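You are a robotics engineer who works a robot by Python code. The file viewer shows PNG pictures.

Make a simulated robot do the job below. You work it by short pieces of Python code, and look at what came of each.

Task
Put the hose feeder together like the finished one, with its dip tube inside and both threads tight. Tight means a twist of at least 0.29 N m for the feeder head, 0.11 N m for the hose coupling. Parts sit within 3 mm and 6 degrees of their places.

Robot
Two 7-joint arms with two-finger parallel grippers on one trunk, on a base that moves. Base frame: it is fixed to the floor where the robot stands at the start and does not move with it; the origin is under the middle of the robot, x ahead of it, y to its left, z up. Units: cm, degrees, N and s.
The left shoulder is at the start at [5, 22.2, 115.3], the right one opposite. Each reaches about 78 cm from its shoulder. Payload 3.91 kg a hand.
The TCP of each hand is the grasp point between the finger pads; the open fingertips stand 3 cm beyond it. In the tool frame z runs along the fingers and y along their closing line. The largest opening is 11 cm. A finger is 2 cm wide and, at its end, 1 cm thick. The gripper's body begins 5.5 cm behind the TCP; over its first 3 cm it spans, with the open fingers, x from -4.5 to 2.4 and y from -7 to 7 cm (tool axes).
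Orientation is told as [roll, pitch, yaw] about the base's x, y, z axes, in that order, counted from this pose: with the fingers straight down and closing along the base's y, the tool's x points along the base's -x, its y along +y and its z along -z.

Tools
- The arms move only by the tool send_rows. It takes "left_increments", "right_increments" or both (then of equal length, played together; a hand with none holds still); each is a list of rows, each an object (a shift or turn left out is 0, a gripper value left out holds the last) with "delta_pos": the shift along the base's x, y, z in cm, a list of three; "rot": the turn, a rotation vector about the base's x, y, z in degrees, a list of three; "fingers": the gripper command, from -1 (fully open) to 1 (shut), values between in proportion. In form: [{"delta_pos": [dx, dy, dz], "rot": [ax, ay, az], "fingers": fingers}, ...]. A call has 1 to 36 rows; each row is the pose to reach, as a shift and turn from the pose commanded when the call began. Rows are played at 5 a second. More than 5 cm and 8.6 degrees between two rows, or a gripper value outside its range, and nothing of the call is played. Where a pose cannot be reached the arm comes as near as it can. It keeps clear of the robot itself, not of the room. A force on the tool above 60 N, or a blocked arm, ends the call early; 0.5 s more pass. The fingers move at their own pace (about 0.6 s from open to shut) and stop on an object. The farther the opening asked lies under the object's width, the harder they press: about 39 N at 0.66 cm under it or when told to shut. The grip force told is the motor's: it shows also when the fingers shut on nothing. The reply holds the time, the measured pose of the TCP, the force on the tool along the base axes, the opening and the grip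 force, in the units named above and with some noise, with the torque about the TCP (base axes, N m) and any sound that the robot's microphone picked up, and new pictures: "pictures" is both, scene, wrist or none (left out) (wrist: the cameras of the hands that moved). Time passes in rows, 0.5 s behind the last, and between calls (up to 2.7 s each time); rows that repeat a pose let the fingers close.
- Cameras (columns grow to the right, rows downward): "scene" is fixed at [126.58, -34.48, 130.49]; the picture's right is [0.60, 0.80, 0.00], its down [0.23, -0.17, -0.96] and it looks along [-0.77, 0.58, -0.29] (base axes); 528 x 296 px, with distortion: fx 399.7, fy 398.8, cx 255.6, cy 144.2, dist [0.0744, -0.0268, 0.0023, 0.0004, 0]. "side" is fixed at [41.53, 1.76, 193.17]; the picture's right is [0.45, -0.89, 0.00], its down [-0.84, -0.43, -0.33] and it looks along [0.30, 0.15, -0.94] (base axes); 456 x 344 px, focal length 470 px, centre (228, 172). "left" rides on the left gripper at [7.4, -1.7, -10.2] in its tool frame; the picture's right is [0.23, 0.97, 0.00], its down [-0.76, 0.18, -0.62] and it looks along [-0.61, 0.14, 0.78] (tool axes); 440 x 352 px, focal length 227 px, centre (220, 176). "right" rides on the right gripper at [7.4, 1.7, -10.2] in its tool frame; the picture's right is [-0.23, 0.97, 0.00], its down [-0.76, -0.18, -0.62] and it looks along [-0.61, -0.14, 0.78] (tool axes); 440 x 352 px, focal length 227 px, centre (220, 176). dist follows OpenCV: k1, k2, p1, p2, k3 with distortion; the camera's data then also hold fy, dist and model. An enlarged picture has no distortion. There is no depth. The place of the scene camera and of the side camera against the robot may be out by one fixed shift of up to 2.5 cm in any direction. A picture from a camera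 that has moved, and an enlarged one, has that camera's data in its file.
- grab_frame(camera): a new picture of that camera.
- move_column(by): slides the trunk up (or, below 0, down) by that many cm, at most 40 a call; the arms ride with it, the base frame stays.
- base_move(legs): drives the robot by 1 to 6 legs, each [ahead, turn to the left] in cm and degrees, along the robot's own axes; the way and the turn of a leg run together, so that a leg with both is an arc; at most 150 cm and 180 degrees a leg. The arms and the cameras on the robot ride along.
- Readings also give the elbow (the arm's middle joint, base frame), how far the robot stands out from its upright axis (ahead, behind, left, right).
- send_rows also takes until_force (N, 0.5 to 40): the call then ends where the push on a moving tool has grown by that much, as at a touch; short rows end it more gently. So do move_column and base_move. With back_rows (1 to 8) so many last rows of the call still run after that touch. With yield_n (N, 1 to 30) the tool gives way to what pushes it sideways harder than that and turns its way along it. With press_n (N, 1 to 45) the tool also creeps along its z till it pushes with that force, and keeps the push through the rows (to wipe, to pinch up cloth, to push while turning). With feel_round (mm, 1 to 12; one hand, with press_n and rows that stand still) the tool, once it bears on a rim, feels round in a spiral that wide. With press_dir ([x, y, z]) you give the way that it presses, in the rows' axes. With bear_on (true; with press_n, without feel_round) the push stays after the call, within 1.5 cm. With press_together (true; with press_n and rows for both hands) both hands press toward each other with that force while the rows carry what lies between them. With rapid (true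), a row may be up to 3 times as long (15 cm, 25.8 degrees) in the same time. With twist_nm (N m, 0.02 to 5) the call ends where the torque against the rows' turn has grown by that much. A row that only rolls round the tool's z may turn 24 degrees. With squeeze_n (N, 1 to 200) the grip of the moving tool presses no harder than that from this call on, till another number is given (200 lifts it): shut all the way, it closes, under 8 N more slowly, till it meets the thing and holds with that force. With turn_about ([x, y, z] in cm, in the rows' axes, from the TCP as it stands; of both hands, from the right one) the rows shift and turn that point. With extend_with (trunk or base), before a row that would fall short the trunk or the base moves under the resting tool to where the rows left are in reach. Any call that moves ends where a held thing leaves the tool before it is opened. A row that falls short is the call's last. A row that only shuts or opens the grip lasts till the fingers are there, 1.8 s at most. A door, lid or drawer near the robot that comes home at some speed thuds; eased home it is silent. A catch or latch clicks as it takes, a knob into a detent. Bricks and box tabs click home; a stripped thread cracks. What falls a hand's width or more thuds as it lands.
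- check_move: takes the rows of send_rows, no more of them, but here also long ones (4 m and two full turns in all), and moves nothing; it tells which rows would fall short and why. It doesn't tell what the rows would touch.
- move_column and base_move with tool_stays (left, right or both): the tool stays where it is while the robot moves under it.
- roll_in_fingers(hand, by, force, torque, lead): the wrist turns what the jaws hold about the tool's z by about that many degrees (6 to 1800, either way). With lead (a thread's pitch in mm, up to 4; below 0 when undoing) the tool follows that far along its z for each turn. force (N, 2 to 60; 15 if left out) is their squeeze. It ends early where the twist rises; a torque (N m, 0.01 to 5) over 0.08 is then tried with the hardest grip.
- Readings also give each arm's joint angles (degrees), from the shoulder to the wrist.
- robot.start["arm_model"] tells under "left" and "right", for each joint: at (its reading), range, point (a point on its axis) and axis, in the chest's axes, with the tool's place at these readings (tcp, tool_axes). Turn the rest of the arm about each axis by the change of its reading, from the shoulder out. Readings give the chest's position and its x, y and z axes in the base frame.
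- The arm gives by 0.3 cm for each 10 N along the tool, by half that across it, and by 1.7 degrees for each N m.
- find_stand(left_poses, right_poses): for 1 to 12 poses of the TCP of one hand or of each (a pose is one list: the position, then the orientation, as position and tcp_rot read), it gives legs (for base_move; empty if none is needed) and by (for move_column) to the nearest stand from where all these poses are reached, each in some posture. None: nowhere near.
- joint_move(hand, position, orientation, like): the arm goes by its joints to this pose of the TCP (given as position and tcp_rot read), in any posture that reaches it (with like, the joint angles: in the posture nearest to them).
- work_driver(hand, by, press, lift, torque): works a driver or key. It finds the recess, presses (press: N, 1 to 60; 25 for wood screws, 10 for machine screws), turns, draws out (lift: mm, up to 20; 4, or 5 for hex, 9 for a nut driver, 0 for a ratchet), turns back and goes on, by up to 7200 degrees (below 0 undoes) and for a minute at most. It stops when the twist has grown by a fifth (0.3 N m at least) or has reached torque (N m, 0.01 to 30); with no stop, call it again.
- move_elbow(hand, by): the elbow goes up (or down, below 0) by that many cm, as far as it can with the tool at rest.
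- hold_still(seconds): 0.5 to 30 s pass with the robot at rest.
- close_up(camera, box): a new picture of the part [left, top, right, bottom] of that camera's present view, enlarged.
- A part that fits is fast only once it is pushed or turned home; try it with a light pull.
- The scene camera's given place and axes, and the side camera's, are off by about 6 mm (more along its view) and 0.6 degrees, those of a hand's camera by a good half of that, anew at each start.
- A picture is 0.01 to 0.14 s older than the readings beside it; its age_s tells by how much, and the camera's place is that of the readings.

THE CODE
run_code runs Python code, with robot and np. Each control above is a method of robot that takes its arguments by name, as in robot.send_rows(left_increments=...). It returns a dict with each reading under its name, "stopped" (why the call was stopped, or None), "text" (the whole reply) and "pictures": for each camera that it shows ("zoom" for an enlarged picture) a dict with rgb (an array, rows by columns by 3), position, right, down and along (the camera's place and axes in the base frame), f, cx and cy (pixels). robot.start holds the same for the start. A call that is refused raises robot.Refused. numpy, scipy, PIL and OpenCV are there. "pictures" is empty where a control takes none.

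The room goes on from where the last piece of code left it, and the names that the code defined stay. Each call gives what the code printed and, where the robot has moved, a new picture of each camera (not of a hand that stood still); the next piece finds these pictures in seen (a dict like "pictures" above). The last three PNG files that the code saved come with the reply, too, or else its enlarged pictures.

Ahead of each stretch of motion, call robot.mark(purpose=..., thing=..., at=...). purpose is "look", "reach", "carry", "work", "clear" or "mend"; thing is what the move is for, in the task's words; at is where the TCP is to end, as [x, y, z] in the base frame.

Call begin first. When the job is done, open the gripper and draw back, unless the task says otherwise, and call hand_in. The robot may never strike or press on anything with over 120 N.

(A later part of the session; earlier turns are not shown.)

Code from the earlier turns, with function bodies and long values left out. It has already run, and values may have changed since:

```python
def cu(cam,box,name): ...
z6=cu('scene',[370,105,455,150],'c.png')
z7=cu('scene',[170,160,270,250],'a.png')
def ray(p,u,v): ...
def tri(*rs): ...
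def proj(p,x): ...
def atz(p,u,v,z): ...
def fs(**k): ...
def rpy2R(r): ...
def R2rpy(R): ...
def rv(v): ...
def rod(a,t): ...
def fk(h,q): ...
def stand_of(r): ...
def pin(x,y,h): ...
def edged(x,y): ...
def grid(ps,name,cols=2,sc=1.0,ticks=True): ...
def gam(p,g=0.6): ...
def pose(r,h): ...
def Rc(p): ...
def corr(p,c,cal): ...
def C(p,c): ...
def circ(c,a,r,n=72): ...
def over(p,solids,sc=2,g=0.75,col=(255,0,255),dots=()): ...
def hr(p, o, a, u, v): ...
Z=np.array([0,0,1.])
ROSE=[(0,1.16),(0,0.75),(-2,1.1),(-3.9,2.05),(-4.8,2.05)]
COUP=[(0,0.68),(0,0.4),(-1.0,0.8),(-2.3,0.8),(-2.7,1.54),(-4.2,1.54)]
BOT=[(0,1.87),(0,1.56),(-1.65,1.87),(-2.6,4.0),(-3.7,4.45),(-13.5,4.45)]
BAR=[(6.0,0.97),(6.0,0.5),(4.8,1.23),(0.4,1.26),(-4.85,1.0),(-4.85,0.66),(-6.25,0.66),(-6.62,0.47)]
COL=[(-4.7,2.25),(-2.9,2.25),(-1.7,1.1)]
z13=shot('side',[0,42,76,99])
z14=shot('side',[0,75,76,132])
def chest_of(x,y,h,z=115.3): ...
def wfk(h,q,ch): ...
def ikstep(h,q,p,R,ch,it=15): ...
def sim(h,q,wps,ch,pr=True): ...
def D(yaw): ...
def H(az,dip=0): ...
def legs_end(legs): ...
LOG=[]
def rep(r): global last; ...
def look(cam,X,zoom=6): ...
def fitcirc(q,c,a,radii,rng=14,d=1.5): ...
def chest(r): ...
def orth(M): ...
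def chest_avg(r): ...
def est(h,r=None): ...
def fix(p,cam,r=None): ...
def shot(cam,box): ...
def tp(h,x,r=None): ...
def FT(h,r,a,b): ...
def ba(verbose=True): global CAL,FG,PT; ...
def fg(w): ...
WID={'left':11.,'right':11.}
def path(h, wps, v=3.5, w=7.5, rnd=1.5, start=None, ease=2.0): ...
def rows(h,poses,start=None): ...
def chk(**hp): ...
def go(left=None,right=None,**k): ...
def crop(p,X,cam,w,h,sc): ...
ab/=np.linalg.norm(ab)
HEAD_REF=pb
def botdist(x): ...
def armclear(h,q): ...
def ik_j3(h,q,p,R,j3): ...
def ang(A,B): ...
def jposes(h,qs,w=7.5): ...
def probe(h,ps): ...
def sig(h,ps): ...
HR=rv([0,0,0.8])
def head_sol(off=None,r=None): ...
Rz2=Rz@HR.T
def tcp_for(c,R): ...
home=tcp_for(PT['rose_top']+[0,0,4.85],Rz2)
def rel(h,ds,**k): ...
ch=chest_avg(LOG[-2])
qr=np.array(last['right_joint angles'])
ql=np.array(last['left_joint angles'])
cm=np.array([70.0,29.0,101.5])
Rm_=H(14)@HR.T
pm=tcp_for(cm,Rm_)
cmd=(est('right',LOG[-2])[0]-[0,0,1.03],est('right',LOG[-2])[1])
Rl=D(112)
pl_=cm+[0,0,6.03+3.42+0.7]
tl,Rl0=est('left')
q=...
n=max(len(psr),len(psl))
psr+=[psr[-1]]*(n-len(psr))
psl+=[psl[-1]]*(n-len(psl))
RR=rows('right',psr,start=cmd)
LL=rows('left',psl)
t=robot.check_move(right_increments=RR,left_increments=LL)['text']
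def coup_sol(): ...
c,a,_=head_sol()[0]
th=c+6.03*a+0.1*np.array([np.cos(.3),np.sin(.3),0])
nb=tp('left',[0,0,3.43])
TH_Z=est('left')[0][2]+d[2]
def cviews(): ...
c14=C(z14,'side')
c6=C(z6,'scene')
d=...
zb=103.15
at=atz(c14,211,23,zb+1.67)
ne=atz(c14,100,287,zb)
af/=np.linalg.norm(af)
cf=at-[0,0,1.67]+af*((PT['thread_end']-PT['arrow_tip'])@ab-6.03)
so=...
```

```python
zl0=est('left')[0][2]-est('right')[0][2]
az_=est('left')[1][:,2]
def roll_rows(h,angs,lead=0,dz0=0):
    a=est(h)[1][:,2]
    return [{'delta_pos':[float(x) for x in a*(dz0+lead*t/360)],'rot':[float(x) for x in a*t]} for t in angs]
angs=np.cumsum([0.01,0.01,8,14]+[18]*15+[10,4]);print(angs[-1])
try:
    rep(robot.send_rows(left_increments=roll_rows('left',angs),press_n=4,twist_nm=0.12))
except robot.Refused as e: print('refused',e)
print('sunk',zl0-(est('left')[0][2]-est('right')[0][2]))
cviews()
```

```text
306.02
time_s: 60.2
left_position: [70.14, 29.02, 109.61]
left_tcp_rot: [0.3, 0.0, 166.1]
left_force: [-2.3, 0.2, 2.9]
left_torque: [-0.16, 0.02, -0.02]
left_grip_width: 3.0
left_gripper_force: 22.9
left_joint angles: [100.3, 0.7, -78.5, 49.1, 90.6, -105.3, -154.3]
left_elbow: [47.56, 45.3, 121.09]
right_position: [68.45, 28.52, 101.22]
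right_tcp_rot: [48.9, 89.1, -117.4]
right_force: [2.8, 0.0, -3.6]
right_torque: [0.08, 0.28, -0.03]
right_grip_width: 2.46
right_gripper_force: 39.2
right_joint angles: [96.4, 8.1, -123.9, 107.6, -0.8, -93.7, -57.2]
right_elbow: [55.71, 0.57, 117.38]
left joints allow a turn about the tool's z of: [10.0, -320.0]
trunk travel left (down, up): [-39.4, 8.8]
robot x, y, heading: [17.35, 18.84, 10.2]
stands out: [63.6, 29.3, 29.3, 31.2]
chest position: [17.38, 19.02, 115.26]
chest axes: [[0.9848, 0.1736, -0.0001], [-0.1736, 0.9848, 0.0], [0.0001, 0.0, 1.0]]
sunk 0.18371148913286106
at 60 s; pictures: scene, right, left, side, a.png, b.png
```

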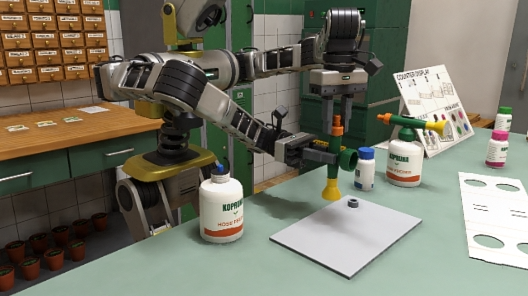

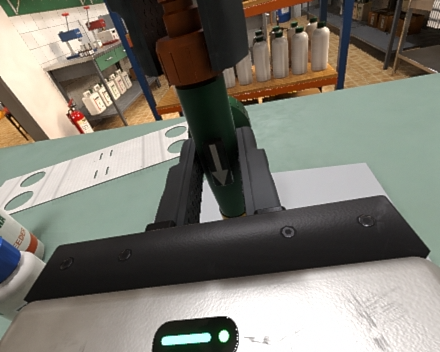

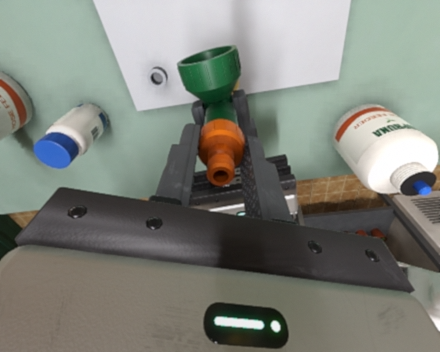

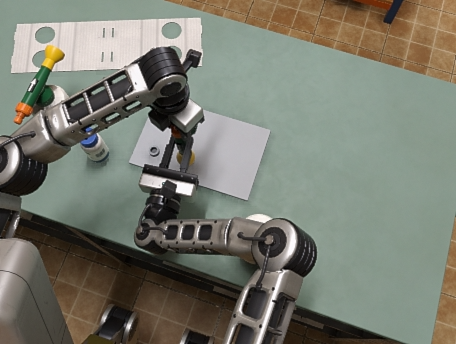

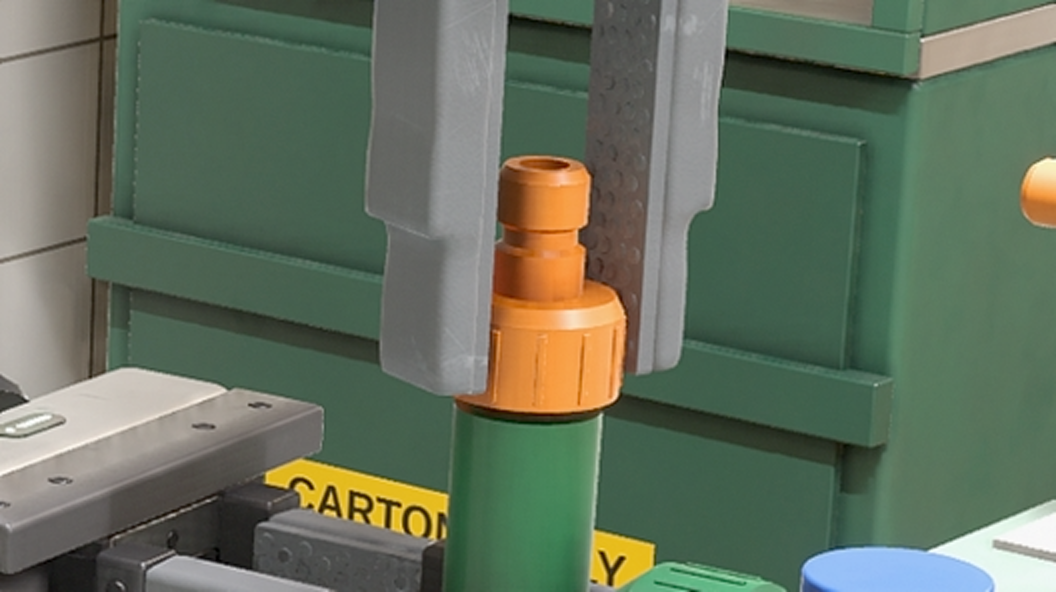

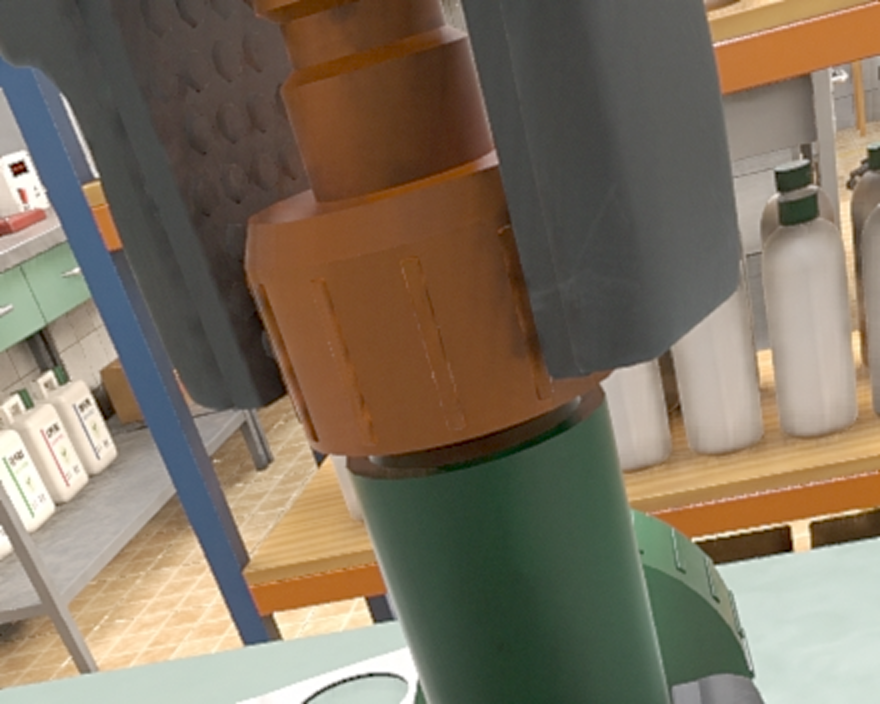

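```python
rep(robot.roll_in_fingers(hand='left',by=540,force=20,torque=0.17,lead=2.5))
print('sunk',zl0-(est('left')[0][2]-est('right')[0][2]))
cviews()
pb=shot('right',[110,0,385,220]);grid([gam(HEAD_REF),gam(pb)],'c.png')
```

```text
time_s: 86.9
left_position: [70.21, 29.01, 109.33]
left_tcp_rot: [0.1, -0.6, -12.8]
left_force: [0.8, -0.4, -0.8]
left_mean force: [0.14, 0.13, -0.31]
left_torque: [-0.01, -0.01, 0.01]
left_grip_width: 4.61
left_gripper_force: 0.2
left_joint angles: [90.0, -3.1, -55.1, 50.7, 65.6, -115.7, 25.1]
left_elbow: [48.23, 43.78, 116.48]
right_position: [68.42, 28.5, 101.37]
right_tcp_rot: [70.9, 88.9, -95.1]
right_force: [-0.3, 0.0, -1.0]
right_mean force: [0.03, 0.48, -1.52]
right_torque: [0.02, 0.0, 0.0]
right_grip_width: 2.46
right_gripper_force: 38.9
right_joint angles: [96.6, 8.1, -124.1, 107.7, -0.9, -93.9, -57.3]
right_elbow: [55.76, 0.77, 117.53]
trunk travel left (down, up): [-39.4, 8.8]
robot x, y, heading: [17.35, 18.84, 10.2]
stands out: [58.4, 29.3, 29.3, 31.2]
chest position: [17.39, 19.02, 115.26]
chest axes: [[0.9848, 0.1736, -0.0001], [-0.1736, 0.9848, 0.0], [0.0001, 0.0, 1.0]]
fingers rolled: 418.0
strokes: 5
stopped: the twist at the wrist rose to the torque asked for
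sunk 0.5700221180991605
at 87 s; pictures: scene, right, left, side, a.png, b.png, c.png
```

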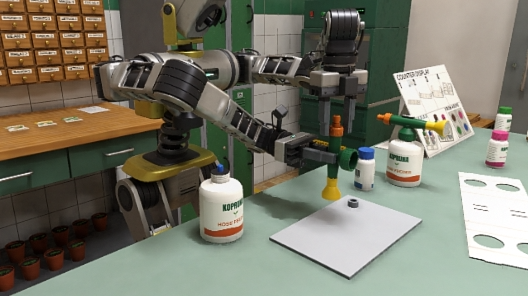

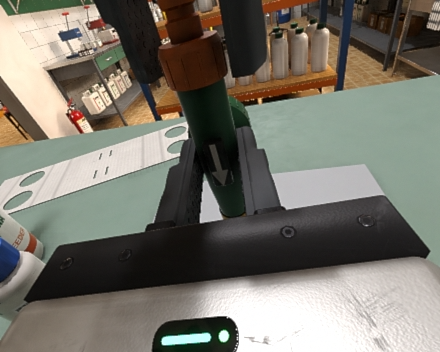

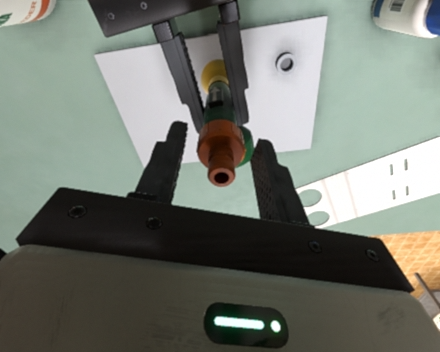

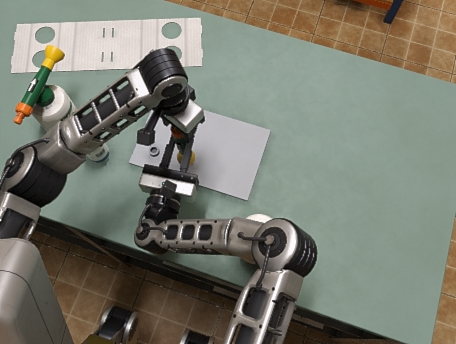

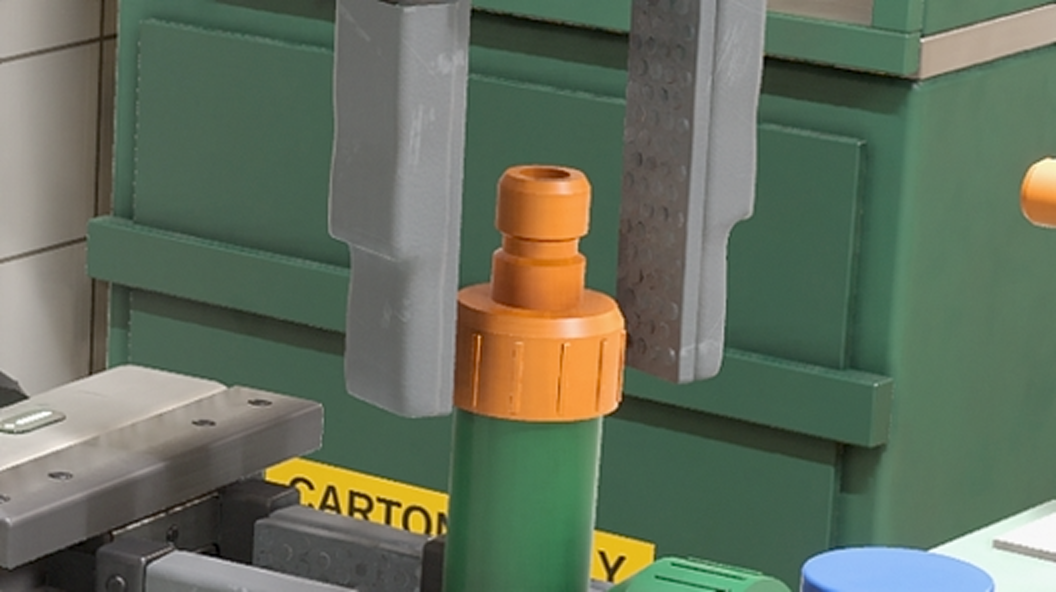

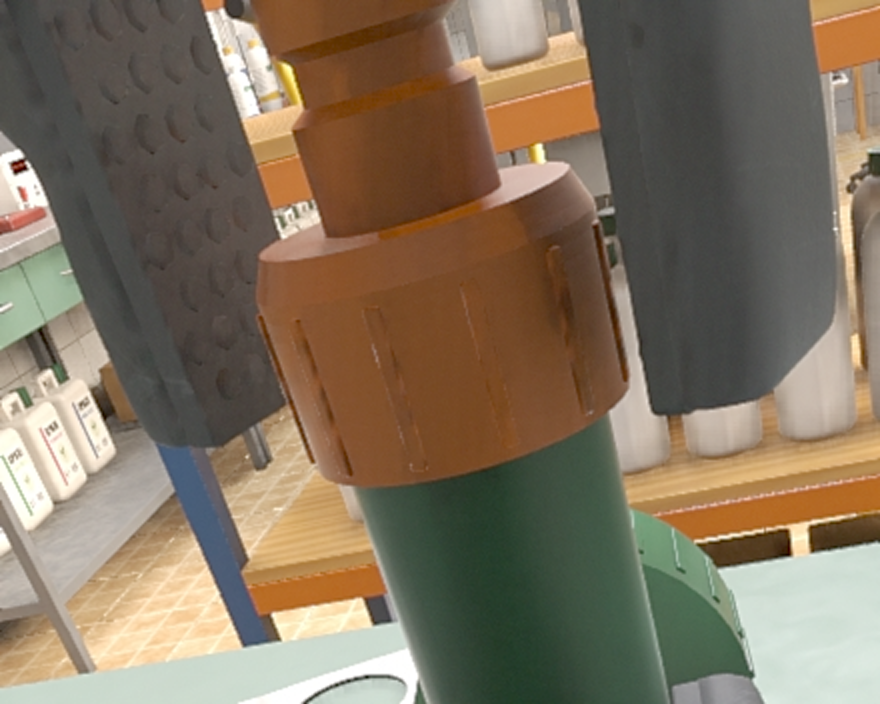

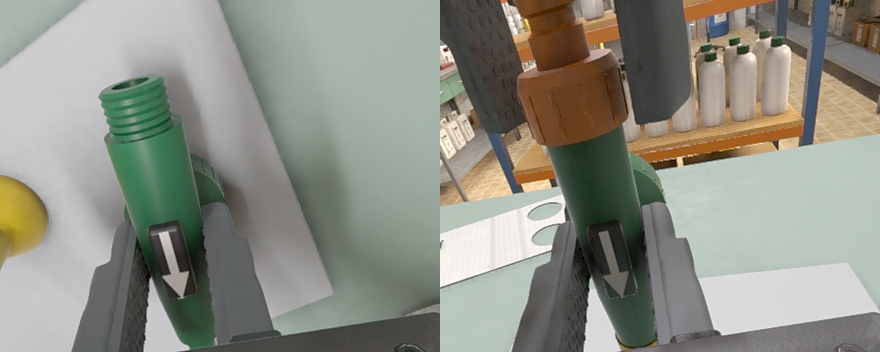

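```python
WID['left']=4.6
ch=chest_avg(last);qr=np.array(last['right_joint angles']);ql=np.array(last['left_joint angles']);ql[5]=max(ql[5],-115)
def spheres(h,q,w,head=False):
    p,R,pp,_=wfk(h,q,ch);S=[];sg=1 if h=='right' else -1
    for z in(2,0,-2,-4):
        for s_ in(1,-1): S.append((p+R@[0,s_*(w/2+0.8),z],1.1,'finger'))
    for y in(-4.6,-2.3,0,2.3,4.6): S.append((p+R@[0,y,-7.8],2.9,'body'))
    S+=[(p+R@[-2.7,0,-7.3],2.3,'block'),(p+R@[0,0,-12],4.3,'flange'),(p+R@[8.3,sg*1.9,-11.3],1.9,'cam'),(pp[5],6,'wrist'),(pp[3],8,'elbow')]
    S+=[(pp[3]+(pp[5]-pp[3])*a,5,'fore') for a in(.25,.45,.65,.8)]
    if head: S+=[(p+R@[x,0,1.67],r,'head') for x,r in((-8.7,2.2),(-6,1.3),(-3.5,1.3),(3,1.3),(5.7,1.7),(8.2,1))]+[(p+R@[0,0,5],2.5,'collar')]
    return S
OB={'bottle':((60.5,6),4.5,97.5),'neck':((60.5,6),1.9,101.5),'blue':((62.9,49.1),2.6,97.3),'fin':((66.2,62.3),4.6,105),'finc':((58.5,61.2),2,105),'finr':((74,63.5),2.5,105.3),'stand':((69.3,37.6),1.3,88.3)}
def envclear(S):
    best=(99,)
    for x,r,n in S:
        for k,(c,rr,top) in OB.items():
            best=min(best,(round(np.hypot(max(np.linalg.norm(x[:2]-c)-rr,0),max(x[2]-top,0))-r,1),n,k))
        best=min(best,(round(np.hypot(max(edged(*x[:2]),0),max(x[2]-86.05,0))-r,1),n,'table'))
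    return best
def both(psl,psr,ql,qr,head=True,pr=True):
    n=max(len(psl),len(psr));psl=psl+[psl[-1]]*(n-len(psl));psr=psr+[psr[-1]]*(n-len(psr))
    for i in range(n):
        ql=sim('left',ql,[('',*psl[i][:2])],ch,False);qr=sim('right',qr,[('',*psr[i][:2])],ch,False)
        A=spheres('left',ql,psl[i][2]);B=spheres('right',qr,max(psr[i][2],2.5),head)
        m=min((round(np.linalg.norm(a[0]-b[0])-a[1]-b[1],1),a[2],b[2]) for a in A for b in B)
        e=np.linalg.norm(wfk('left',ql,ch)[0]-psl[i][0])+np.linalg.norm(wfk('right',qr,ch)[0]-psr[i][0])
        if pr: print(i,ql.round(0).astype(int),qr.round(0).astype(int),round(e,1),*m,'|',*envclear(A),'|',*envclear(B))
    return psl,psr
NK=PT['neck'].copy();print(NK)
Rbl=H(-28,1);pbl=np.array([*NK[:2],91.75])-Rbl@[0,0,1.5]
tl,Rl0=est('left');tr,Rr_=est('right')
Rs=D(228)@HR.T;pab=tcp_for(NK+[0,0,1.5+0.7+4.67],Rs)
psr=[(tr,Rr_,0)]*5+path('right',[(np.array([68,20,107.5]),H(25,55),0),(pab+[1.5,3,0.8],D(222),0),(pab,Rs,0)],v=3.5,w=8.3,rnd=1.5)
psl=path('left',[(tl+[0,0,5.6],D(-8),6),(np.array([65,39,115]),D(25),8),(np.array([59,31,104]),H(-28,55)@rv([0,0,70]),11),(pbl-Rbl@[0,0,8.5]+[0,0,2.5],H(-28,5),11),(pbl-Rbl@[0,0,4.5]+[0,0,.8],Rbl,11)],v=4,w=8.4,rnd=1.3)
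psl,psr=both(psl,psr,ql,qr)
if len(psl)<=36: chk(left=psl,right=psr)
```

```text
[60.49  5.99 99.91]
0 [  93   -3  -57   48   69 -115   26] [  97    8 -124  108   -1  -94  -57] 0.1 0.9 finger head | 14.5 elbow finc | 4.4 head table
1 [ 100   -4  -61   42   75 -115   27] [  97    8 -124  108   -1  -94  -57] 0.2 2.3 finger head | 17.1 elbow finc | 4.4 head table
2 [ 101    2  -66   49   83 -115   38] [  97    8 -124  108   -1  -94  -57] 0.2 1.9 finger head | 15.8 elbow finc | 4.4 head table
3 [ 101    9  -69   57   88 -115   49] [  97    8 -124  108   -1  -94  -57] 0.1 1.8 finger head | 14.4 elbow finc | 4.4 head table
4 [ 102   14  -70   64   91 -115   58] [  97    8 -124  108   -1  -94  -57] 0.0 3.1 finger head | 13.6 elbow finc | 4.4 head table
5 [ 101   20  -70   70   92 -115   67] [  98   10 -123  110    2  -92  -59] 0.0 4.9 finger head | 13.1 elbow finc | 4.6 head table
6 [  98   23  -69   77   93 -111   78] [ 102   14 -121  114    9  -86  -62] 0.0 5.2 finger head | 12.1 elbow finc | 5.3 head table
7 [  95   26  -67   84   93 -106   89] [ 106   19 -118  117   19  -79  -67] 0.0 5.2 finger head | 11.2 elbow finc | 6.3 head table
8 [  93   29  -66   92   91 -101   99] [ 110   24 -116  118   30  -72  -74] 0.0 5.1 finger body | 10.6 elbow finc | 7.5 head table
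9 [ 90  31 -66  98  89 -96 109] [ 114   27 -114  118   43  -65  -83] 0.0 4.7 finger body | 10.2 elbow finc | 8.8 head table
10 [ 87  34 -66 105  85 -92 120] [ 118   30 -113  115   58  -61  -94] 0.0 4.1 cam wrist | 10.1 elbow finc | 7.8 head bottle
11 [ 84  35 -66 111  80 -87 130] [ 120   32 -112  112   73  -60 -107] 0.0 4.7 cam wrist | 10.0 elbow finc | 6.2 head bottle
12 [ 82  36 -67 117  74 -84 142] [ 122   34 -111  109   86  -62 -120] 0.0 5.2 cam body | 9.9 elbow finc | 4.7 head bottle
13 [ 79  36 -68 122  66 -82 154] [ 123   37 -110  108   96  -67 -131] 0.0 5.6 cam body | 9.6 elbow finc | 2.9 head neck
14 [ 75  36 -68 125  60 -78 163] [ 123   39 -109  106  103  -74 -140] 0.0 6.5 cam body | 9.3 elbow finc | 1.5 head neck
15 [ 70  35 -68 128  53 -75 172] [ 124   40 -109  105  109  -80 -148] 0.0 7.7 cam body | 9.1 elbow finc | 2.4 head neck
16 [ 54  29 -58 131  41 -79 172] [ 124   42 -109  104  114  -87 -155] 0.0 9.1 cam body | 6.8 elbow table | 0.8 collar neck
17 [ 41  22 -52 132  30 -80 172] [ 125   46 -110  107  114  -90 -160] 0.0 10.6 cam body | 3.5 elbow table | -0.3 collar neck
18 [ 30  16 -50 133  19 -77 172] [ 125   49 -110  109  114  -90 -163] 0.0 11.2 finger head | 4.2 elbow table | -0.6 collar neck
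19 [ 19  11 -50 133   9 -72 172] [ 125   49 -110  109  114  -90 -163] 0.0 10.9 finger collar | 6.2 finger bottle | -0.6 collar neck
20 [  9   5 -50 131   0 -63 172] [ 125   49 -110  109  114  -90 -163] 0.0 10.1 finger collar | 5.0 finger bottle | -0.6 collar neck
21 [ -2   0 -50 128  -8 -53 172] [ 125   49 -110  109  114  -90 -163] 0.0 9.7 finger collar | 4.2 finger bottle | -0.6 collar neck
22 [-12  -6 -49 124 -14 -41 172] [ 125   49 -110  109  114  -90 -163] 0.0 9.7 finger collar | 4.1 finger bottle | -0.6 collar neck
23 [-21 -12 -48 118 -18 -27 172] [ 125   49 -110  109  114  -90 -163] 0.0 9.9 finger collar | 4.2 finger bottle | -0.6 collar neck
24 [-19 -16 -46 110 -17 -18 172] [ 125   49 -110  109  114  -90 -163] 0.0 9.6 finger collar | 2.5 finger bottle | -0.6 collar neck
25 [-17 -17 -45 106 -16 -15 172] [ 125   49 -110  109  114  -90 -163] 0.0 9.6 finger collar | 1.8 block table | -0.6 collar neck
{'left': 26, 'right': 26} left hand would fall short: row 22, 23, 24, 25, 26 (row 22: the arm would meet the robot's body; short by 1.7 cm and 7.0 degrees; another posture of the arm reaches the last pose; with extend_with the robot looks for a place from which the rows are in reach)
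at 87 s; pictures: scene, side
```

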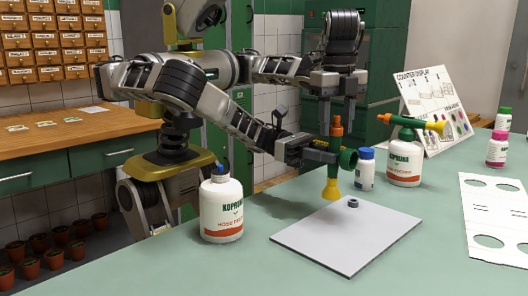

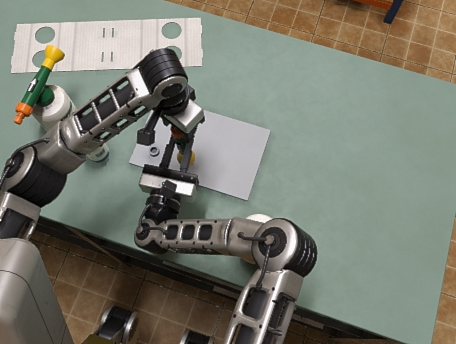

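```python
psr=[(tr,Rr_,0)]*6+path('right',[(np.array([68,20,108.5]),H(25,55),0),(pab+[1.5,3,1.0],D(222),0),(pab,Rs,0)],v=3,w=7.5,rnd=1.5)
psl=path('left',[(tl+[0,0,6.2],D(-28),7),(np.array([65,38,115]),D(-70),9),(np.array([59.5,30,104]),H(-28,58)@rv([0,0,-80]),11),(pbl-Rbl@[0,0,8.5]+[0,0,3],H(-28,12)@rv([0,0,-8]),11),(pbl-Rbl@[0,0,4.5]+[0,0,1],Rbl,11)],v=4,w=8.4,rnd=1.3)
psl,psr=both(psl,psr,ql,qr)
if len(psl)<=36: chk(left=psl,right=psr)
```

```text
0 [  93   -3  -57   49   69 -115   22] [  97    8 -124  108   -1  -94  -57] 0.1 0.9 finger head | 14.4 elbow finc | 4.4 head table
1 [  98   -4  -60   43   74 -115   13] [  97    8 -124  108   -1  -94  -57] 0.2 2.2 finger head | 16.7 elbow finc | 4.4 head table
2 [ 102   -3  -64   42   79 -115    4] [  97    8 -124  108   -1  -94  -57] 0.2 3.5 finger head | 17.8 elbow finc | 4.4 head table
3 [ 102    2  -67   49   84 -115   -1] [  97    8 -124  108   -1  -94  -57] 0.1 3.6 finger head | 16.1 elbow finc | 4.4 head table
4 [ 102    7  -69   56   88 -115   -7] [  97    8 -124  108   -1  -94  -57] 0.1 4.9 finger head | 14.9 elbow finc | 4.4 head table
5 [ 102   12  -70   62   90 -115  -14] [  97    8 -124  108   -1  -94  -57] 0.0 6.8 finger head | 14.1 elbow finc | 4.4 head table
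6 [ 102   16  -71   67   92 -115  -22] [  98   10 -123  110    1  -92  -58] 0.0 7.9 finger body | 13.6 elbow finc | 4.6 head table
7 [ 101   20  -70   73   92 -114  -27] [ 101   14 -121  113    8  -87  -62] 0.0 6.9 finger body | 12.9 elbow finc | 5.3 head table
8 [  99   22  -70   81   90 -110  -30] [ 105   18 -118  116   16  -81  -66] 0.0 5.0 finger body | 12.0 elbow finc | 6.3 head table
9 [  96   24  -70   88   88 -106  -33] [ 109   22 -116  118   26  -75  -72] 0.0 4.4 finger body | 11.3 elbow finc | 7.4 head table
10 [  94   26  -70   95   85 -102  -37] [ 112   25 -114  118   37  -69  -79] 0.0 5.3 block body | 10.7 elbow finc | 8.6 head table
11 [ 92  28 -70 102  82 -98 -40] [ 116   28 -113  117   49  -64  -87] 0.0 3.3 block body | 10.2 elbow finc | 9.1 head bottle
12 [ 90  30 -71 107  79 -93 -44] [ 119   30 -112  115   62  -61  -97] 0.0 2.8 block body | 9.8 elbow finc | 7.6 head bottle
13 [ 87  32 -71 112  75 -89 -48] [ 121   32 -111  111   75  -61 -109] 0.0 2.4 body body | 9.5 elbow finc | 6.5 head bottle
14 [ 85  33 -72 117  71 -84 -53] [ 122   34 -110  109   86  -63 -119] 0.0 3.1 body body | 9.3 elbow finc | 5.4 head bottle
15 [ 84  33 -75 121  65 -81 -54] [ 122   36 -109  107   94  -67 -129] 0.0 3.9 body body | 8.9 elbow finc | 3.8 head neck
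16 [ 83  30 -79 125  56 -81 -54] [ 123   38 -108  106  101  -72 -137] 0.0 4.0 finger finger | 8.2 elbow finc | 2.2 head neck
17 [ 83  27 -83 127  47 -82 -53] [ 123   40 -108  105  107  -78 -144] 0.0 4.0 finger collar | 7.4 elbow finc | 2.2 head neck
18 [ 83  24 -88 129  38 -83 -53] [ 124   41 -108  104  111  -84 -150] 0.0 4.0 finger collar | 6.8 elbow finc | 2.6 collar neck
19 [ 82  20 -93 130  29 -84 -53] [ 124   43 -109  104  114  -89 -156] 0.0 4.4 finger collar | 5.8 finger bottle | 0.5 collar neck
20 [ 82  16 -98 130  20 -85 -54] [ 124   47 -109  107  114  -90 -161] 0.0 4.5 finger collar | 4.0 finger bottle | -0.3 collar neck
21 [  82   11 -103  129   11  -87  -55] [ 124   49 -109  109  113  -90 -162] 0.0 4.4 finger collar | 2.5 finger bottle | -0.6 collar neck
22 [  82    7 -109  128    4  -88  -57] [ 124   49 -109  109  113  -90 -162] 0.0 5.0 finger collar | 1.8 finger bottle | -0.6 collar neck
23 [  82    3 -114  125   -3  -89  -58] [ 124   49 -109  109  113  -90 -162] 0.0 6.4 finger collar | 2.3 finger bottle | -0.6 collar neck
24 [  82   -2 -119  122   -9  -89  -60] [ 124   49 -109  109  113  -90 -162] 0.0 8.2 finger collar | 3.6 finger bottle | -0.6 collar neck
25 [  81   -6 -123  116  -16  -89  -61] [ 124   49 -109  109  113  -90 -162] 0.0 9.1 finger collar | 3.5 finger bottle | -0.6 collar neck
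26 [  80   -8 -127  109  -21  -88  -60] [ 124   49 -109  109  113  -90 -162] 0.0 9.3 finger collar | 2.3 finger bottle | -0.6 collar neck
27 [  79   -9 -128  107  -23  -88  -59] [ 124   49 -109  109  113  -90 -162] 0.0 9.4 finger collar | 1.8 finger bottle | -0.6 collar neck
{'left': 28, 'right': 28} every row is in reach
at 87 s; pictures: scene, side
```

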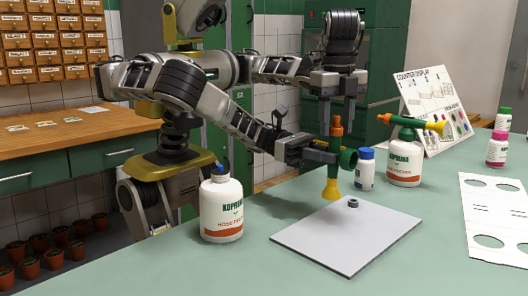

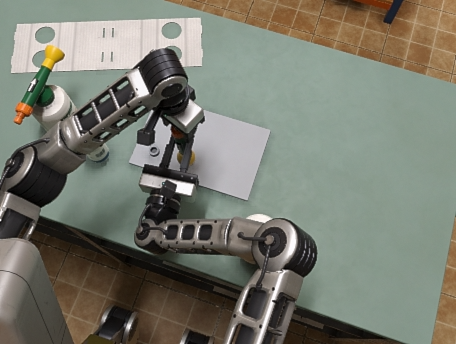

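```python
print('table z from the bottle foot and tray edge',[ (z,round(np.linalg.norm(atz(C(z7,'scene'),270,277,z)[:2]-NK[:2]),2)) for z in(85.8,86,86.2,86.4)],hr(C(z7,'scene'),PT['tray_c1'],Z,425,264))
pab=tcp_for(NK+[0,0,1.5+0.9+4.67],Rs)
psr=[(tr,Rr_,0)]*4+path('right',[(np.array([68,19,108.5]),H(25,55),0),(pab+[1.5,3,1.0],D(222),0),(pab,Rs,0)],v=3,w=7.5,rnd=1.5)
psl=path('left',[(tl+[0,0,6.2],D(-28),7),(np.array([65,38,115]),D(-70),9),(np.array([58.5,30.5,104]),H(-28,58)@rv([0,0,-80]),11),(pbl-Rbl@[0,0,9]+[0,0,2.5],H(-28,10)@rv([0,0,-6]),11),(pbl-Rbl@[0,0,4.5]+[0,0,.7],Rbl,11),(pbl,Rbl,11)],v=4,w=8.4,rnd=1.2,ease=2.5)
psl,psr=both(psl,psr,ql,qr)
```

```text
table z from the bottle foot and tray edge [(85.8, np.float64(4.04)), (86, np.float64(4.38)), (86.2, np.float64(4.71)), (86.4, np.float64(5.05))] (np.float64(-0.66), np.float64(0.05))
0 [  92   -3  -57   49   68 -115   23] [  97    8 -124  108   -1  -94  -57] 0.1 0.7 finger head | 14.2 elbow finc | 4.4 head table
1 [  97   -4  -59   45   72 -115   16] [  97    8 -124  108   -1  -94  -57] 0.1 1.7 finger head | 15.9 elbow finc | 4.4 head table
2 [ 102   -5  -63   40   78 -115    6] [  97    8 -124  108   -1  -94  -57] 0.2 3.4 finger head | 18.1 elbow finc | 4.4 head table
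3 [ 102    1  -67   47   83 -115    1] [  97    8 -124  108   -1  -94  -57] 0.1 3.5 finger head | 16.6 elbow finc | 4.4 head table
4 [ 102    6  -69   54   87 -115   -5] [  98   10 -123  110    1  -92  -58] 0.1 4.6 finger head | 15.3 elbow finc | 4.6 head table
5 [ 102   10  -70   60   89 -115  -12] [ 101   14 -121  114    7  -87  -61] 0.0 6.5 finger body | 14.3 elbow finc | 5.3 head table
6 [ 102   15  -71   65   91 -115  -19] [ 105   18 -119  117   16  -81  -66] 0.0 5.8 finger body | 13.7 elbow finc | 6.3 head table
7 [ 101   19  -70   70   92 -115  -26] [ 109   23 -117  119   25  -74  -71] 0.0 6.7 finger body | 13.2 elbow finc | 7.4 head table
8 [  99   21  -70   78   91 -112  -29] [ 113   26 -115  119   36  -68  -78] 0.0 6.6 finger body | 12.3 elbow finc | 8.6 head table
9 [  97   24  -70   86   89 -108  -32] [ 116   29 -114  118   49  -63  -87] 0.0 7.5 finger body | 11.6 elbow finc | 8.4 head bottle
10 [  95   26  -69   94   87 -104  -35] [ 119   32 -113  116   62  -60  -98] 0.0 6.0 block body | 10.9 elbow finc | 6.9 head bottle
11 [  93   28  -70  100   84 -100  -38] [ 122   34 -112  112   75  -60 -109] 0.0 5.5 block body | 10.4 elbow finc | 5.7 head bottle
12 [ 91  30 -70 106  81 -96 -42] [ 123   35 -111  110   86  -63 -120] 0.0 6.4 block body | 10.1 elbow finc | 4.8 head bottle
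13 [ 88  32 -71 112  77 -91 -46] [ 123   37 -110  108   95  -67 -129] 0.0 7.2 body body | 9.8 elbow finc | 3.1 head neck
14 [ 86  34 -71 117  73 -87 -50] [ 124   39 -110  107  102  -72 -138] 0.0 8.0 body body | 9.7 elbow finc | 1.9 head neck
15 [ 84  35 -73 121  69 -83 -54] [ 124   40 -109  105  107  -77 -145] 0.0 9.0 body body | 9.7 elbow finc | 2.2 head neck
16 [ 83  33 -76 125  60 -82 -53] [ 125   41 -109  104  112  -83 -151] 0.0 8.8 finger head | 8.9 elbow finc | 2.6 collar neck
17 [ 83  30 -80 128  51 -82 -53] [ 125   43 -109  104  115  -89 -156] 0.0 8.4 finger head | 8.0 elbow finc | 0.6 collar neck
18 [ 83  27 -85 131  42 -83 -52] [ 125   47 -110  107  114  -90 -161] 0.0 7.9 finger head | 7.2 elbow finc | -0.1 collar neck
19 [ 82  23 -90 132  33 -85 -53] [ 125   48 -110  109  114  -90 -163] 0.0 7.4 finger head | 6.6 elbow finc | -0.4 collar neck
20 [ 82  19 -95 132  24 -86 -53] [ 125   48 -110  109  114  -90 -163] 0.0 6.5 finger collar | 5.5 finger bottle | -0.4 collar neck
21 [  82   15 -101  132   15  -88  -54] [ 125   48 -110  109  114  -90 -163] 0.0 5.5 finger collar | 3.9 finger bottle | -0.4 collar neck
22 [  81   10 -106  130    7  -89  -55] [ 125   48 -110  109  114  -90 -163] 0.0 5.4 finger collar | 2.7 finger bottle | -0.4 collar neck
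23 [  81    6 -112  128    0  -90  -57] [ 125   48 -110  109  114  -90 -163] 0.0 6.1 finger collar | 2.4 finger bottle | -0.4 collar neck
24 [  81    2 -117  125   -7  -91  -59] [ 125   48 -110  109  114  -90 -163] 0.0 7.5 finger collar | 3.1 finger bottle | -0.4 collar neck
25 [  81   -3 -121  122  -12  -91  -60] [ 125   48 -110  109  114  -90 -163] 0.0 9.2 finger collar | 4.2 finger bottle | -0.4 collar neck
26 [  80   -7 -126  115  -19  -90  -60] [ 125   48 -110  109  114  -90 -163] 0.0 9.8 finger collar | 3.4 finger bottle | -0.4 collar neck
27 [  79  -10 -128  104  -23  -86  -58] [ 125   48 -110  109  114  -90 -163] 0.0 9.6 finger collar | 1.3 finger bottle | -0.4 collar neck
28 [  79  -11 -128   98  -23  -81  -57] [ 125   48 -110  109  114  -90 -163] 0.0 9.7 cam collar | 0.7 finger bottle | -0.4 collar neck
29 [  79  -12 -128   96  -23  -80  -57] [ 125   48 -110  109  114  -90 -163] 0.0 8.9 cam collar | 0.7 finger bottle | -0.4 collar neck
at 87 s; pictures: none, as the robot has not moved
```

```python
def bviews(z=6):
    pa=look('scene',NK+[0,0,1.5],z);pb=shot('left',[110,0,330,176])
    so=head_sol()[1:]+[(NK,Z,BOT[:1]+BOT[2:5])]
    grid([over(C(pa,'scene'),so)],'a.png',cols=1);grid([over(C(pb,'left'),so)],'b.png',cols=1)
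    pc=shot('right',[110,20,330,196]);grid([over(C(pc,'right'),so)],'c.png',cols=1)
    return pa,pb,pc
if chk(left=psl,right=psr):
    robot.mark(purpose='carry',thing='feeder head',at=[float(x) for x in pab])
    go(left=psl,right=psr)
    print(est('right')[0]-pab,est('left')[0]-pbl)
    pa,pb,pc=bviews()
```

```text
{'left': 30, 'right': 30} every row is in reach
time_s: 93.4
left_position: [59.19, 6.83, 91.87]
left_tcp_rot: [16.2, 89.0, 168.3]
left_force: [-0.3, -0.4, -0.6]
left_torque: [0.03, 0.0, -0.01]
left_grip_width: 10.96
left_gripper_force: 0.1
left_joint angles: [73.8, -8.6, -123.3, 95.6, -26.8, -77.4, -61.6]
left_elbow: [46.6, 40.46, 106.01]
right_position: [60.5, 6.1, 108.66]
right_tcp_rot: [0.1, 0.2, -131.1]
right_force: [0.1, -0.3, -0.4]
right_torque: [0.0, 0.03, -0.01]
right_grip_width: 2.46
right_gripper_force: 38.1
right_joint angles: [125.1, 48.3, -109.7, 108.7, 113.7, -90.0, -162.4]
right_elbow: [47.38, -19.65, 126.71]
left joints allow a turn about the tool's z of: [130.0, -220.0]
right joints allow a turn about the tool's z of: [350.0, -10.0]
trunk travel left (down, up): [-39.4, 8.8]
robot x, y, heading: [17.35, 18.84, 10.2]
stands out: [49.6, 29.3, 29.3, 50.0]
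chest position: [17.39, 19.01, 115.31]
chest axes: [[0.9848, 0.1736, -0.0001], [-0.1736, 0.9848, 0.0], [0.0001, 0.0, 1.0]]
[-0.03  0.11 -0.04] [-0.01  0.13 -0.05]
at 93 s; pictures: scene, right, left, side, a.png, b.png, c.png
```

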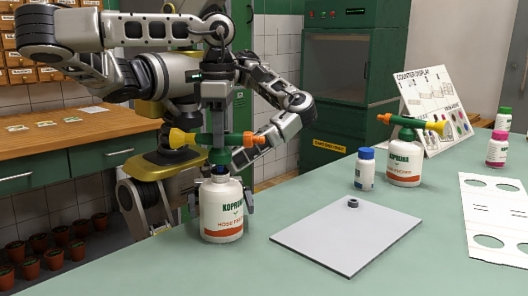

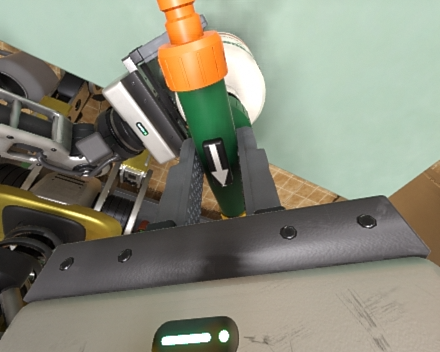

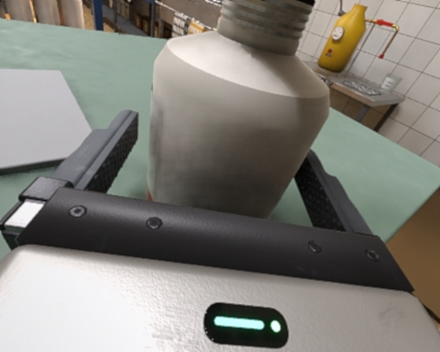

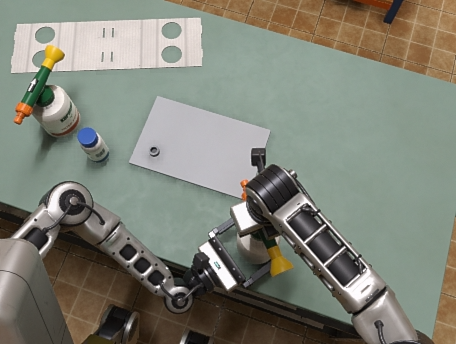

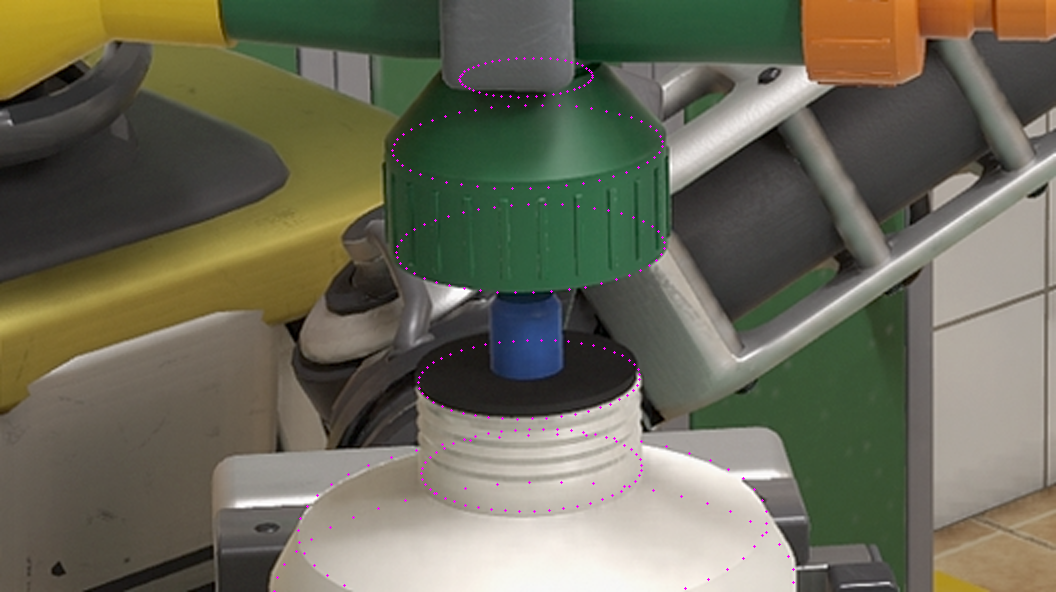

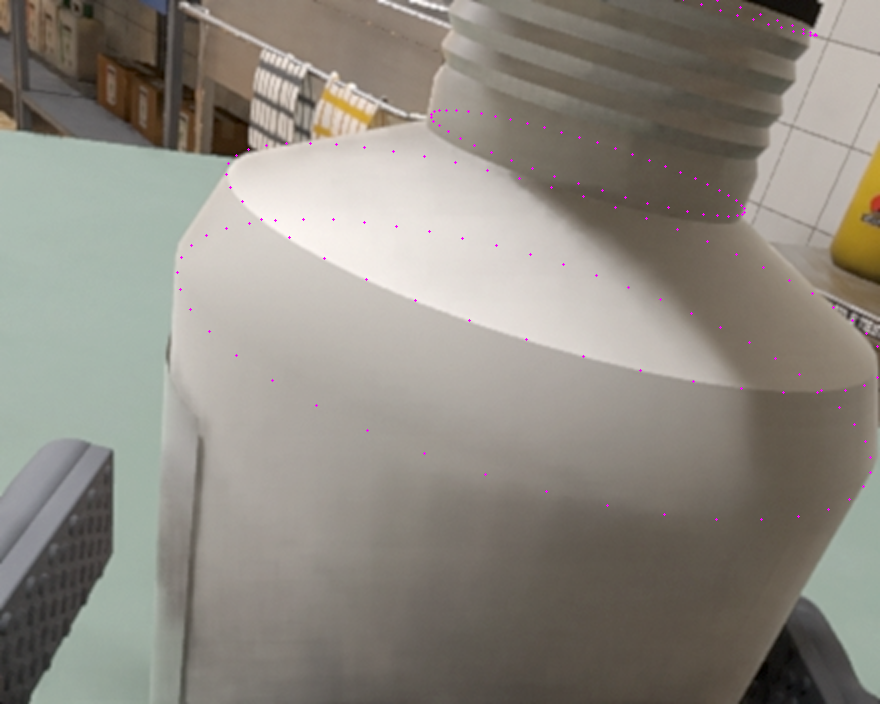

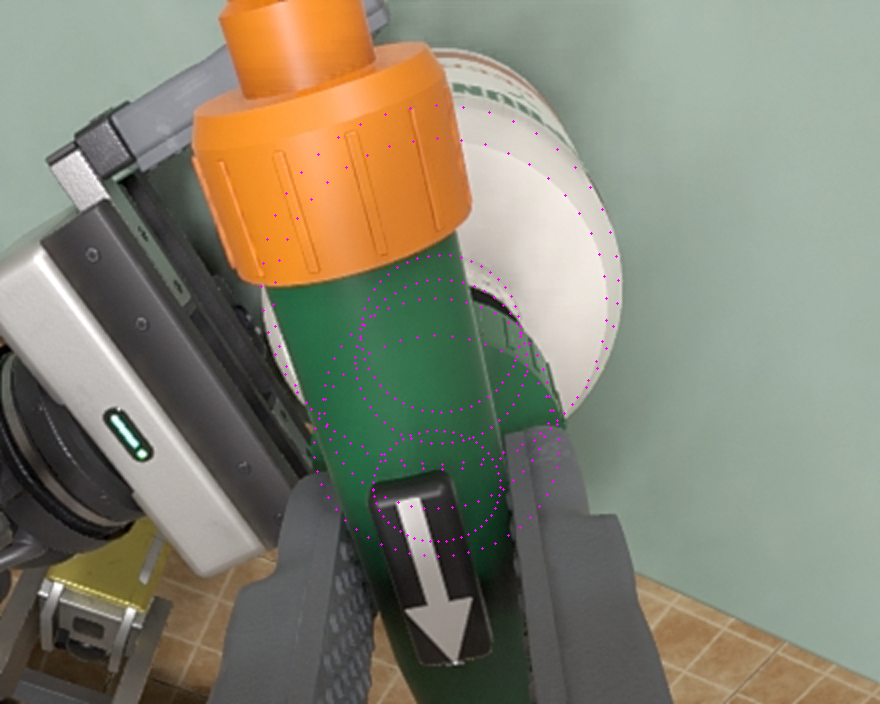

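```python
robot.mark(purpose='reach',thing='bottle of the hose feeder',at=[float(x) for x in pbl])
go(left=[(pbl,Rbl,9.8),(pbl,Rbl,0),(pbl,Rbl,0)],squeeze_n=30)
print(est('right')[0]-pab,est('left')[0]-pbl)
pa,pb,pc=bviews()
cl_=tp('left',[8.3,-1.9,-11.3])
p1=look('right',cl_,3);p2=look('side',cl_,6)
sw=[(np.array([*NK[:2],101.1]),Z,[(0,9.7)])];do=[tp('left',[7.43,-1.7,-10.17]),cl_]
grid([over(C(p1,'right'),sw,sc=1,dots=do),over(C(p2,'side'),sw,sc=1,dots=do)],'b.png')
print([np.linalg.norm((x-NK)[:2]) for x in do],do)
```

```text
time_s: 94.8
left_position: [59.15, 6.53, 91.85]
left_tcp_rot: [-10.9, 89.0, 141.1]
left_force: [0.0, 0.8, 0.6]
left_mean force: [-0.05, 0.36, -0.07]
left_torque: [0.01, 0.0, 0.03]
left_grip_width: 8.82
left_gripper_force: 27.0
left_joint angles: [73.9, -8.9, -123.2, 95.4, -26.6, -77.4, -62.1]
left_elbow: [46.79, 40.38, 106.44]
right_position: [60.49, 6.1, 108.66]
right_tcp_rot: [0.1, 0.2, -131.1]
right_force: [0.4, -0.5, -0.7]
right_mean force: [0.21, -0.01, -0.52]
right_torque: [0.02, 0.0, 0.0]
right_grip_width: 2.46
right_gripper_force: 38.7
right_joint angles: [125.1, 48.3, -109.7, 108.7, 113.7, -90.0, -162.4]
right_elbow: [47.38, -19.65, 126.71]
left joints allow a turn about the tool's z of: [130.0, -220.0]
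trunk travel left (down, up): [-39.4, 8.8]
robot x, y, heading: [17.35, 18.84, 10.2]
stands out: [49.6, 29.3, 29.3, 50.0]
chest position: [17.38, 19.01, 115.31]
chest axes: [[0.9848, 0.1736, -0.0001], [-0.1736, 0.9848, 0.0], [0.0001, 0.0, 1.0]]
[-0.04  0.11 -0.03] [-0.01 -0.1   0.02]
[np.float64(11.61756144790491), np.float64(12.748980661354484)] [array([51.08, 12.79, 99.4 ]), array([ 50.18,  13.49, 100.29])]
at 95 s; pictures: scene, left, side, a.png, c.png, b.png
```

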